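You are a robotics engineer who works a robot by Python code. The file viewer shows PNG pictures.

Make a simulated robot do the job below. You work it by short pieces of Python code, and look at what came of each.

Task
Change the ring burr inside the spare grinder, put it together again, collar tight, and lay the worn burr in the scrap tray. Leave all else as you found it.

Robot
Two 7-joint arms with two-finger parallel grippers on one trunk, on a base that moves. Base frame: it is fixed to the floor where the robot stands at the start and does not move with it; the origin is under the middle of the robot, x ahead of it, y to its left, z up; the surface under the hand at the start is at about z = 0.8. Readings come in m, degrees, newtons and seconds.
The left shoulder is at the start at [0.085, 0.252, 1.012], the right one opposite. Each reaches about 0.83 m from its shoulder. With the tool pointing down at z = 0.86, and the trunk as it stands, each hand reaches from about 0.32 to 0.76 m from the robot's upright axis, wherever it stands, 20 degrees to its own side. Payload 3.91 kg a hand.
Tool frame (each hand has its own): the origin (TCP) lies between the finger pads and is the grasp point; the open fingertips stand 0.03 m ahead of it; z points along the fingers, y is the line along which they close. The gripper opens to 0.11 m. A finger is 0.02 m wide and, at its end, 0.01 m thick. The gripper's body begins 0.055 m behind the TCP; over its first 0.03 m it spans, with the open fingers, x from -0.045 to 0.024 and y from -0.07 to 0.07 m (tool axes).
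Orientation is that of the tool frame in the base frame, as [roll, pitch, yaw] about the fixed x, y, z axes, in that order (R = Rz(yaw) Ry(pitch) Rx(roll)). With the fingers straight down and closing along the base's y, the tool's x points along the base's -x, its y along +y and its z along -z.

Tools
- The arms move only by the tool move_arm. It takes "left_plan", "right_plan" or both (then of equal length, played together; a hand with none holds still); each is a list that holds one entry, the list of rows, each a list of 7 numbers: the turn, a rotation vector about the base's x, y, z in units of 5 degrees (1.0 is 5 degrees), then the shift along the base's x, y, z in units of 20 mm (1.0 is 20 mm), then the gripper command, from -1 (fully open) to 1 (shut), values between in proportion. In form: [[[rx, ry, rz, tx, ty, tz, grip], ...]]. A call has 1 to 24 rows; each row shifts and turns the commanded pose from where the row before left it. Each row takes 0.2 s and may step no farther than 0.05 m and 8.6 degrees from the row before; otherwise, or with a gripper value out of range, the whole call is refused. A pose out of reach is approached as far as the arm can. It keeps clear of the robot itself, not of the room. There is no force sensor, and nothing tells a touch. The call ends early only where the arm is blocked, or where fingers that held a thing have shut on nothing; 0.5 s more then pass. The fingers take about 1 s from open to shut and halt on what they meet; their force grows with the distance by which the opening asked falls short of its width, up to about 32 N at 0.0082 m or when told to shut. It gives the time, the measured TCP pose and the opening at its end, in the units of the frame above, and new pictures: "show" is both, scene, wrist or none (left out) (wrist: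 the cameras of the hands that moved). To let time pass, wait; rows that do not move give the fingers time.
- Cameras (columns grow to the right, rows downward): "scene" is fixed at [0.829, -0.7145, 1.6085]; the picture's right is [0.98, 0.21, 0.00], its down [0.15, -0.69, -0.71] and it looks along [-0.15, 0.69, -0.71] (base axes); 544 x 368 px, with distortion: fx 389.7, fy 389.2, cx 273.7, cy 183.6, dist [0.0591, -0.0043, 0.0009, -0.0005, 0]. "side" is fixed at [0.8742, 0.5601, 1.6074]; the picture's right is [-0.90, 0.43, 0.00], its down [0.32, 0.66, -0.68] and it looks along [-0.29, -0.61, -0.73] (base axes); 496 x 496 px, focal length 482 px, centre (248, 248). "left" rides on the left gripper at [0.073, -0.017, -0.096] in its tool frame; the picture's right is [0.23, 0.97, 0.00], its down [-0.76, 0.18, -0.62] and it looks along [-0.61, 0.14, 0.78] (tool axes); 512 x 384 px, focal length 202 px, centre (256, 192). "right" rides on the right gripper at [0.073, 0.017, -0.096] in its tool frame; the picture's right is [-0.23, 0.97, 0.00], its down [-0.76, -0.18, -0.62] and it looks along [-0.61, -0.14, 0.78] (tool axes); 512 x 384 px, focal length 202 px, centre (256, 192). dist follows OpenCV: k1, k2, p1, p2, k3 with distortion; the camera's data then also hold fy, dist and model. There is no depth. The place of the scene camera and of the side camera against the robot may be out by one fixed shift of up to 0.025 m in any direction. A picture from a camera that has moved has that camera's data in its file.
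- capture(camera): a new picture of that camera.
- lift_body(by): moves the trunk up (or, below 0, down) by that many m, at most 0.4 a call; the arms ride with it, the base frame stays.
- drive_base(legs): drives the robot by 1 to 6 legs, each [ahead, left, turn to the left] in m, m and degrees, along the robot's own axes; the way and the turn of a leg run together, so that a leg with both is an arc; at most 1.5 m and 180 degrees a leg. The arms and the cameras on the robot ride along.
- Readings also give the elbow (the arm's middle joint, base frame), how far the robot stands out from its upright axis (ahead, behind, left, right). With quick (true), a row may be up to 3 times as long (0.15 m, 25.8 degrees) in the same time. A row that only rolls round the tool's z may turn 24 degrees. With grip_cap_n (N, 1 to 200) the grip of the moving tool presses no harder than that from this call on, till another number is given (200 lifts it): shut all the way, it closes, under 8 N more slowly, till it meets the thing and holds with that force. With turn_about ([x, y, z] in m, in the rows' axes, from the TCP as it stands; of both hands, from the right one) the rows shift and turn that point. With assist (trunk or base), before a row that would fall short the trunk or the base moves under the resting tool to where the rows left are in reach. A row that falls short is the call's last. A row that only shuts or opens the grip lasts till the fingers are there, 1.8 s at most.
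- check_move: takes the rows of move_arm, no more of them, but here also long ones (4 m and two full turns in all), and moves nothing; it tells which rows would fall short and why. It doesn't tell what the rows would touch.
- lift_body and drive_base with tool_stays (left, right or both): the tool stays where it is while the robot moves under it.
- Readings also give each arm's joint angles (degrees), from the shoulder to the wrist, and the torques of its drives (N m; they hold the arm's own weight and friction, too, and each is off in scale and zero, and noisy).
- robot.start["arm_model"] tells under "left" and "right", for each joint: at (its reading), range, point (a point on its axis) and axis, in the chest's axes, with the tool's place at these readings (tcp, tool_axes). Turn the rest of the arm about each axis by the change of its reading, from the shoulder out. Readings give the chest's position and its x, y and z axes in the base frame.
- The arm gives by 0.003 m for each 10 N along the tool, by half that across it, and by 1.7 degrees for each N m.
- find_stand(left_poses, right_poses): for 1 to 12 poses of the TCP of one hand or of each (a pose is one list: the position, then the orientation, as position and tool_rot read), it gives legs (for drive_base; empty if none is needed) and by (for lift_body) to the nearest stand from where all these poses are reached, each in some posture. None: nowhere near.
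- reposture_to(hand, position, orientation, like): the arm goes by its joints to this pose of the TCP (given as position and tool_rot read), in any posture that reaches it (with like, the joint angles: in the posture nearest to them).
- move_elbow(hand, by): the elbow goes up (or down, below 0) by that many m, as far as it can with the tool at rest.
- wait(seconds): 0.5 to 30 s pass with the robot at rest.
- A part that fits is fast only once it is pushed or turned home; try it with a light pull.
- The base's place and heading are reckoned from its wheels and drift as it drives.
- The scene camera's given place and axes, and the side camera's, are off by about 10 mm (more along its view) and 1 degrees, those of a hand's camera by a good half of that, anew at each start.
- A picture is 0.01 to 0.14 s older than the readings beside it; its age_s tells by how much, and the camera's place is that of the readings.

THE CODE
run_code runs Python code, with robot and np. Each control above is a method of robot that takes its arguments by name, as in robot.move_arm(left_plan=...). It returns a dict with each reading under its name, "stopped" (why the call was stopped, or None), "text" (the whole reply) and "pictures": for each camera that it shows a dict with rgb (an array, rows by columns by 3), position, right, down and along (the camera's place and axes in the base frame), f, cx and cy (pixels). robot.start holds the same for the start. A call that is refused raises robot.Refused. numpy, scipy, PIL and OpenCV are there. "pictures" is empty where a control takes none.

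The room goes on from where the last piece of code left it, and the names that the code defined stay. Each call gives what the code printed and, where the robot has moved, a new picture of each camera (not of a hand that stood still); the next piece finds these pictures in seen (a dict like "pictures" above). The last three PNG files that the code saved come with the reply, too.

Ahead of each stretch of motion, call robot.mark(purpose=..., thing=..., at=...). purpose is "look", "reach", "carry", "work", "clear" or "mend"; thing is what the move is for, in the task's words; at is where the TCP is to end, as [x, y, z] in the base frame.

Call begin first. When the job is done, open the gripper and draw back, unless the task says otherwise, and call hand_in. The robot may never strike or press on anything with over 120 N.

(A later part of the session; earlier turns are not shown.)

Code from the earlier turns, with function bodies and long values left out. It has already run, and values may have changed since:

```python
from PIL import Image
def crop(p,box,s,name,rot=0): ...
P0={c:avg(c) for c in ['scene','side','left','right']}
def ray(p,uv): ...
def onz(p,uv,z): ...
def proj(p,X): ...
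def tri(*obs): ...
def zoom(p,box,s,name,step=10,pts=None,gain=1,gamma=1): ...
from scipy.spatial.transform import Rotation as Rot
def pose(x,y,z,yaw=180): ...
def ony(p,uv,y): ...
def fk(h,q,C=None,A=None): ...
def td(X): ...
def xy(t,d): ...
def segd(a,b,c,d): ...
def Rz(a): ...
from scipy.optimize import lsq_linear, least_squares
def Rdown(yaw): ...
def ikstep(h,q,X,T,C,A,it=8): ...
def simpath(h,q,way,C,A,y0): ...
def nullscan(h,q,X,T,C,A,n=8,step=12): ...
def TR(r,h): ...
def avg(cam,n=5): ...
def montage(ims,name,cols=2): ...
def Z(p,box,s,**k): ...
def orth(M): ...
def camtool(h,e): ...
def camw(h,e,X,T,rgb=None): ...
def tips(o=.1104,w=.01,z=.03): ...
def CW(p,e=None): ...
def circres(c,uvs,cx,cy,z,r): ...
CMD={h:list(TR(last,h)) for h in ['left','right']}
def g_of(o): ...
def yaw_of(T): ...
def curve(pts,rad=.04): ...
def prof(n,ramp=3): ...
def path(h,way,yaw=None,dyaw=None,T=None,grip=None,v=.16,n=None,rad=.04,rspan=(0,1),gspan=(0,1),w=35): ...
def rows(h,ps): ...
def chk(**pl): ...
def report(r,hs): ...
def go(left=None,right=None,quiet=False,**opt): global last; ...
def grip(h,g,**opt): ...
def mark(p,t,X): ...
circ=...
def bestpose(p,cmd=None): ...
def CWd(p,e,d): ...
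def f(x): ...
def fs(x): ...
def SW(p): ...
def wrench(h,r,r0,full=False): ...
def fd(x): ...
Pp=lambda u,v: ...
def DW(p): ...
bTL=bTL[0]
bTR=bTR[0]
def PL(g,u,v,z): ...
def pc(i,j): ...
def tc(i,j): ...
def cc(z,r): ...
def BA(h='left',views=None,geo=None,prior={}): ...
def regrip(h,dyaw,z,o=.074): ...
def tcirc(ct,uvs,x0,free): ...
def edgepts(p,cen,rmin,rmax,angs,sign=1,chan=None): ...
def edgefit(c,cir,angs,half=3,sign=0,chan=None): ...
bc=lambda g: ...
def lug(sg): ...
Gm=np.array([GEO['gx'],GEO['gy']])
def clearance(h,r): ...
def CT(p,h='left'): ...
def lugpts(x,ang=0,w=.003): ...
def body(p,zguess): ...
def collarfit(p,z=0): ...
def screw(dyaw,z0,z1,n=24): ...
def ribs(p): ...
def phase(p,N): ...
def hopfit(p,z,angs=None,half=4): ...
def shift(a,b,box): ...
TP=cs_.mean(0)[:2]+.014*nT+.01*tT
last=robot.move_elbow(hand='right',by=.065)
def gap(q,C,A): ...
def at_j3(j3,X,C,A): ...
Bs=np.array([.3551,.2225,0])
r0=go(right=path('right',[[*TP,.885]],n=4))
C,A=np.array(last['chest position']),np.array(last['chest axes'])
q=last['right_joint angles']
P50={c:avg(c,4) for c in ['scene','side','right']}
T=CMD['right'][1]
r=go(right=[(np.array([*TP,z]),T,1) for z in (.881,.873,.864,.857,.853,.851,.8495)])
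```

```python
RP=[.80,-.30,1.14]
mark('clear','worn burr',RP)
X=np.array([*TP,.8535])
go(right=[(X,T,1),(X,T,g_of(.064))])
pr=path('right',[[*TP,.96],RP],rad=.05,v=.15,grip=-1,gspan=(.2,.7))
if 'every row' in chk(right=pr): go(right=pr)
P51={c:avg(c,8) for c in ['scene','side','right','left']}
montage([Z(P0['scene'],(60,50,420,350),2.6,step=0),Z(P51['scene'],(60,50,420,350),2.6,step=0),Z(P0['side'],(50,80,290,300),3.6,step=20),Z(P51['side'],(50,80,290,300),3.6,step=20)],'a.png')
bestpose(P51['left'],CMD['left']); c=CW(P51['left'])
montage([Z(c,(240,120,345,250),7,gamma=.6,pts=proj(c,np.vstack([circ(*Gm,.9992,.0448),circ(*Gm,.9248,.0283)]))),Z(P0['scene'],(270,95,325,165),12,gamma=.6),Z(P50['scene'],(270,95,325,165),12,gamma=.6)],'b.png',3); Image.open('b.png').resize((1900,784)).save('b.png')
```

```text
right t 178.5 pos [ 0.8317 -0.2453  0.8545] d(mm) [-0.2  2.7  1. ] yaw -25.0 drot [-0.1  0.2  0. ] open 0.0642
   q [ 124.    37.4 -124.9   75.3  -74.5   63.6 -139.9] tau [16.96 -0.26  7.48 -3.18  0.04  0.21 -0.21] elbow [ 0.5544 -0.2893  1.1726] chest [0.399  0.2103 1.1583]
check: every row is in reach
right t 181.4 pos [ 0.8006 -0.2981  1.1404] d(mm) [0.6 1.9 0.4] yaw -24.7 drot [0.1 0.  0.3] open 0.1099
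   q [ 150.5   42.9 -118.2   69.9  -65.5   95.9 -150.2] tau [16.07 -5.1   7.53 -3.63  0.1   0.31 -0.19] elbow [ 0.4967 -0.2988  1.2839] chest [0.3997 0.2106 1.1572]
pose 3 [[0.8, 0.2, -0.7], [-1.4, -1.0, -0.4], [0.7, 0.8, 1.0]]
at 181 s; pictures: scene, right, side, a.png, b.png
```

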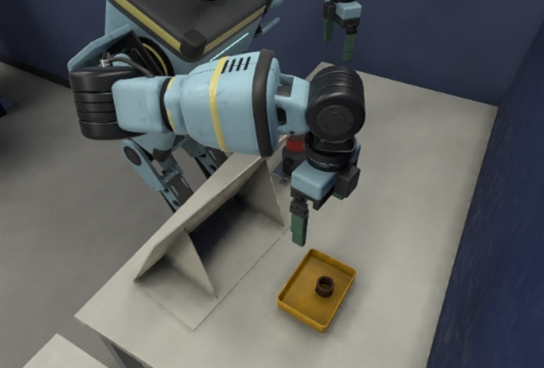

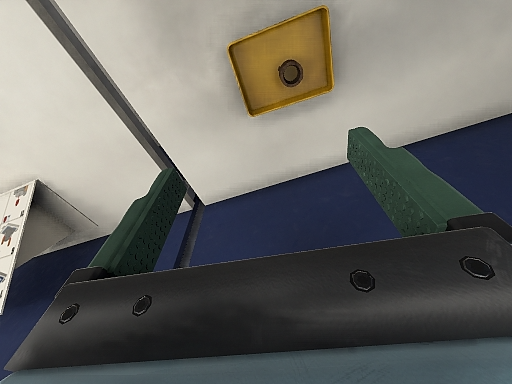

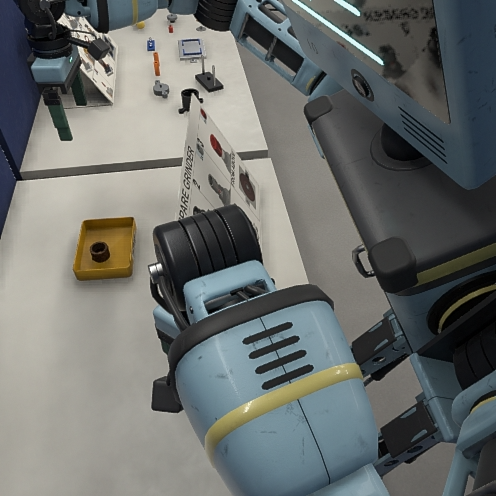

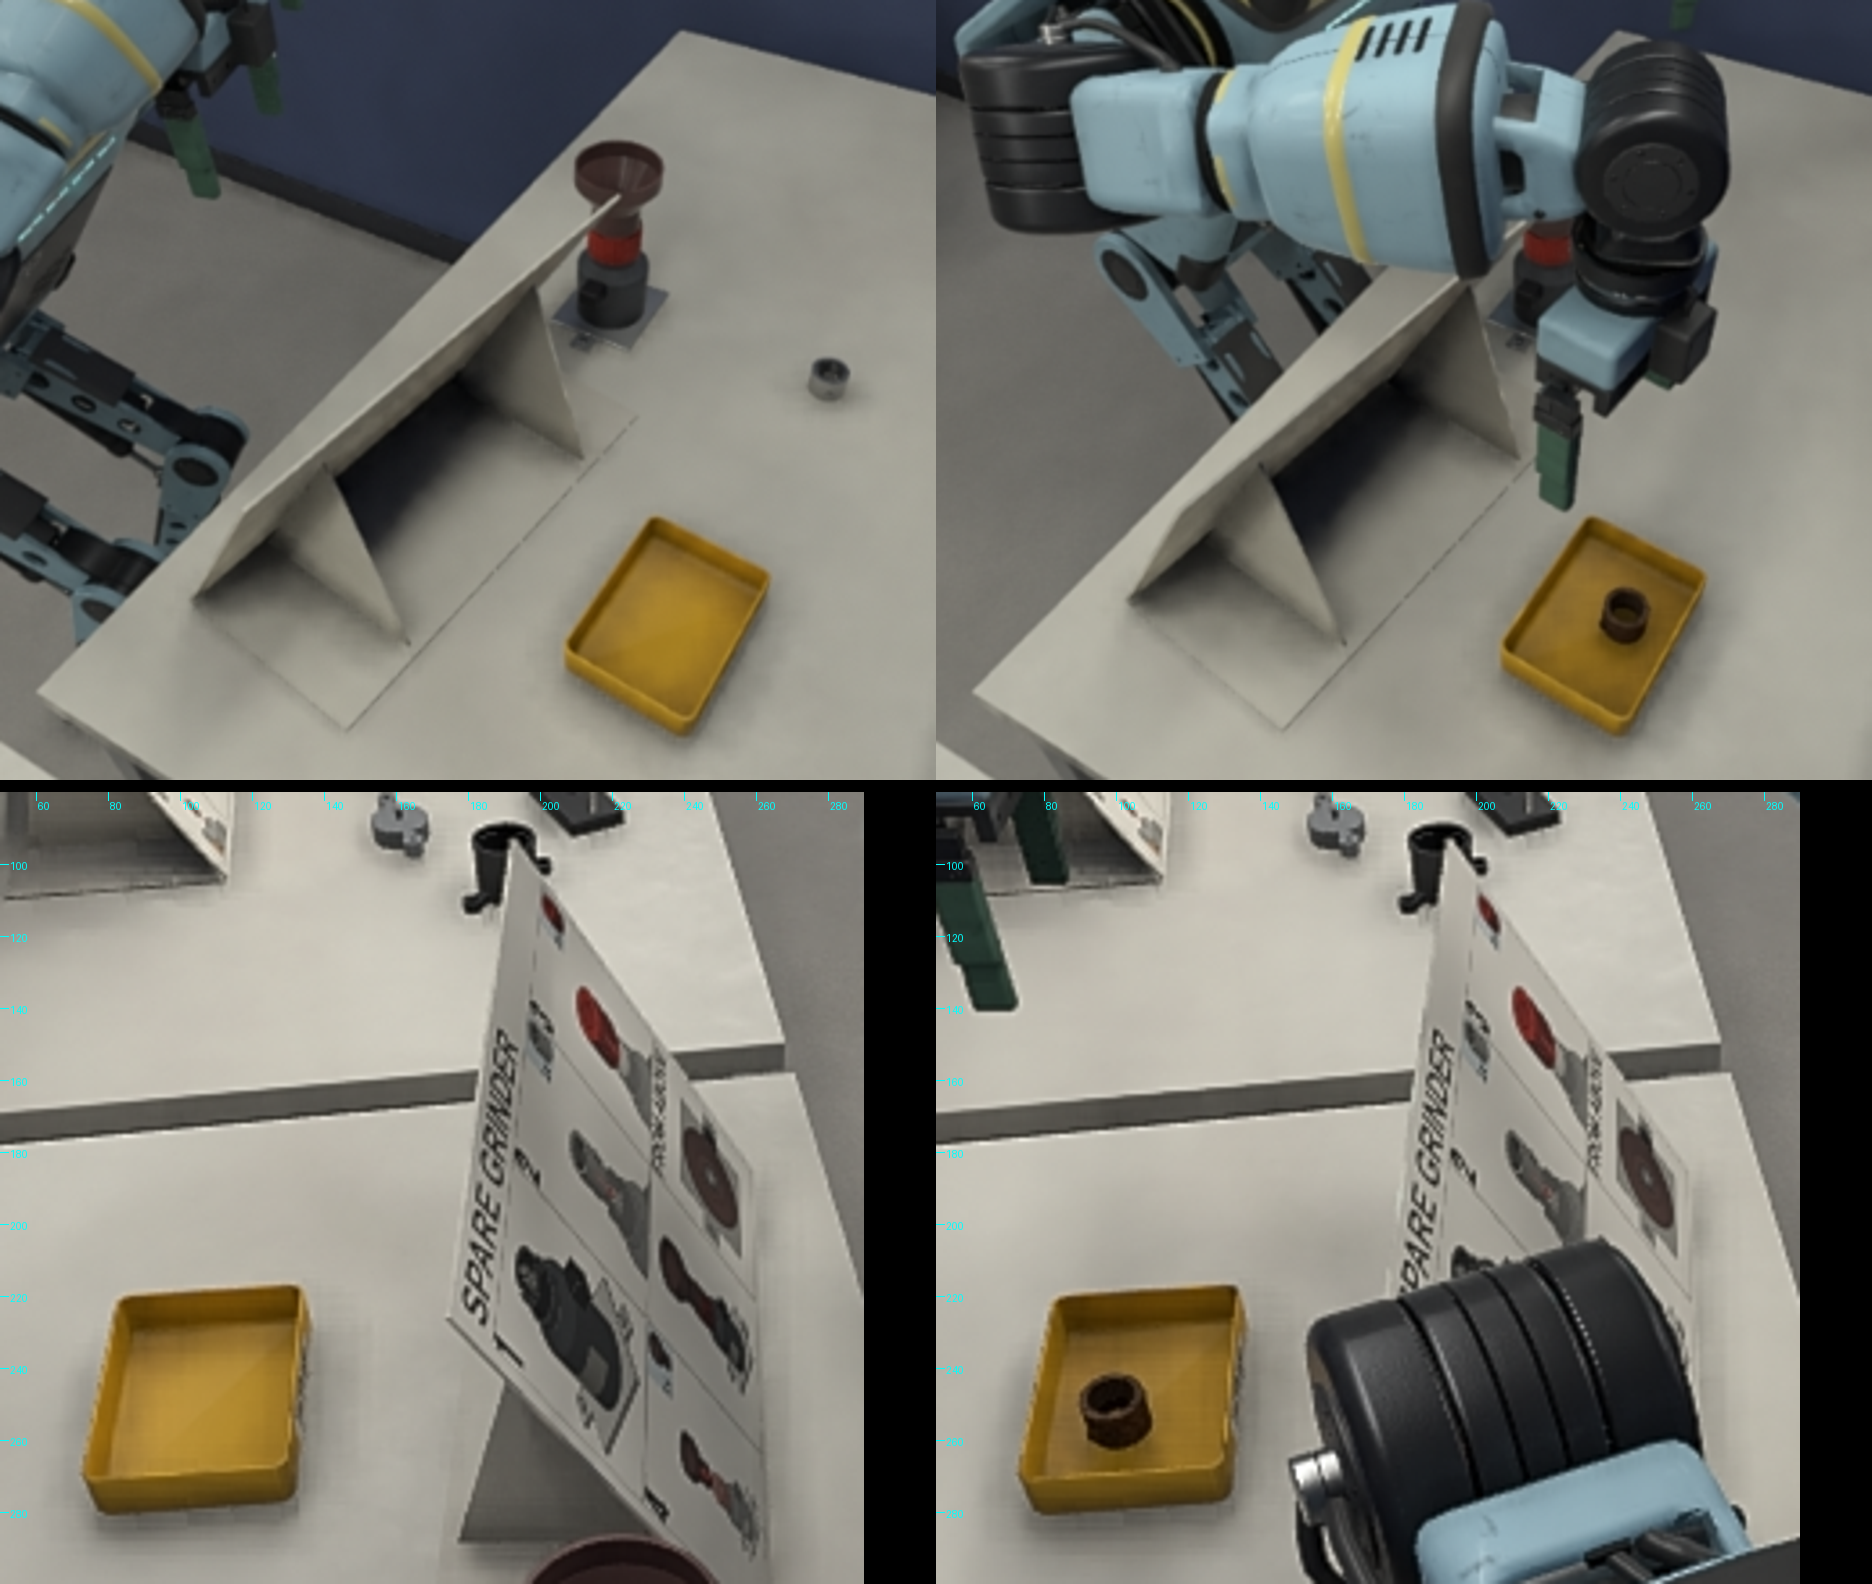

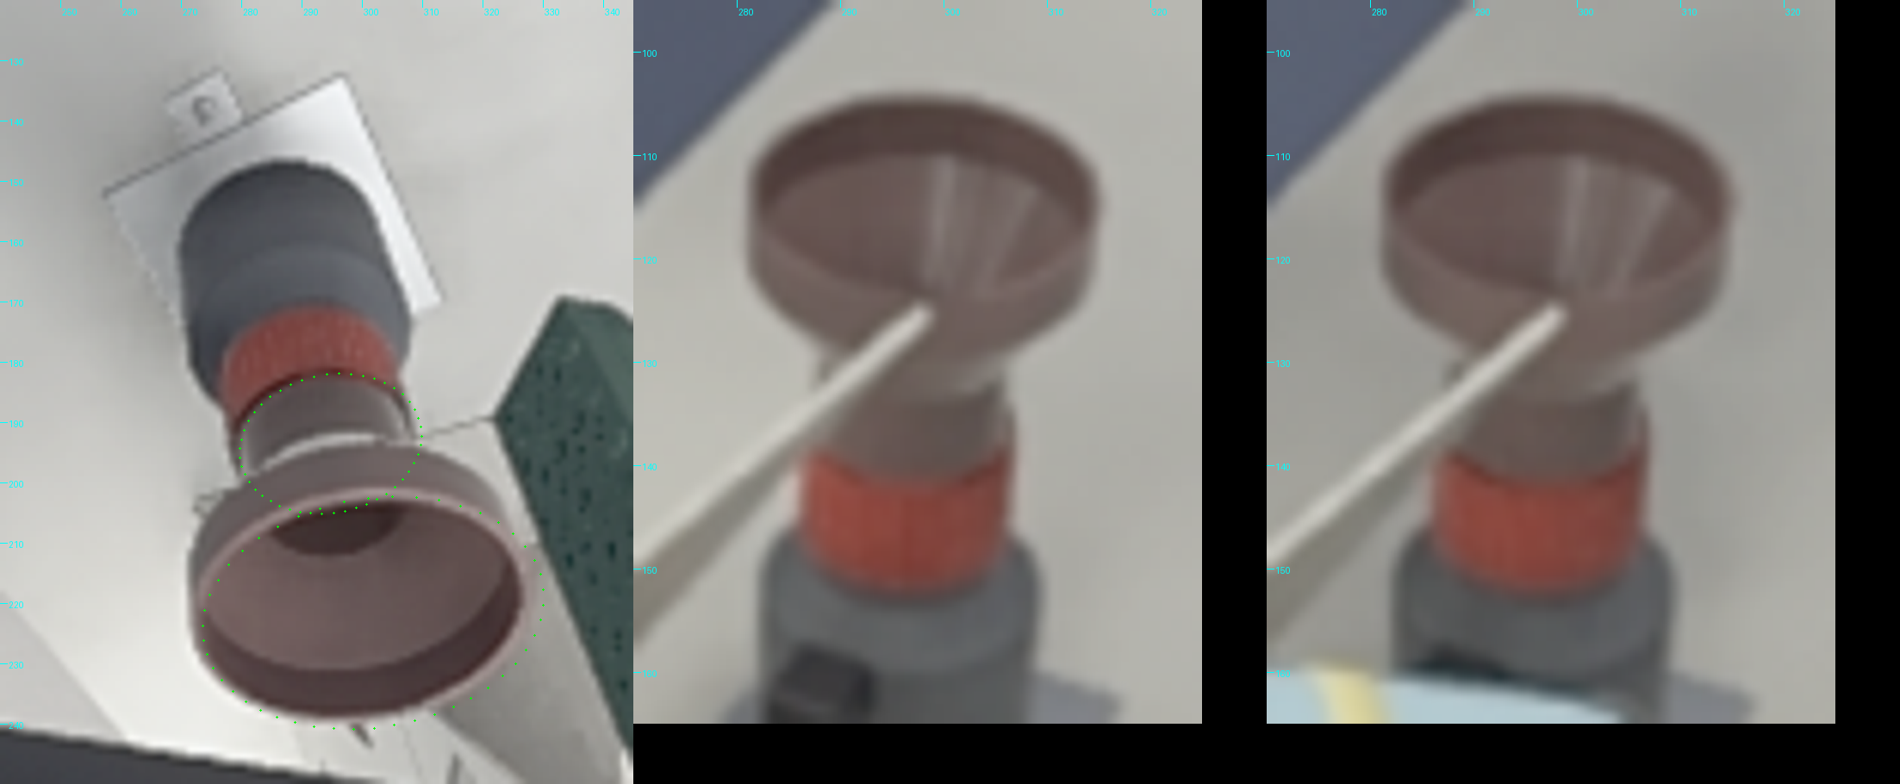

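Request:
hand_in()

```text
Handed in.
```

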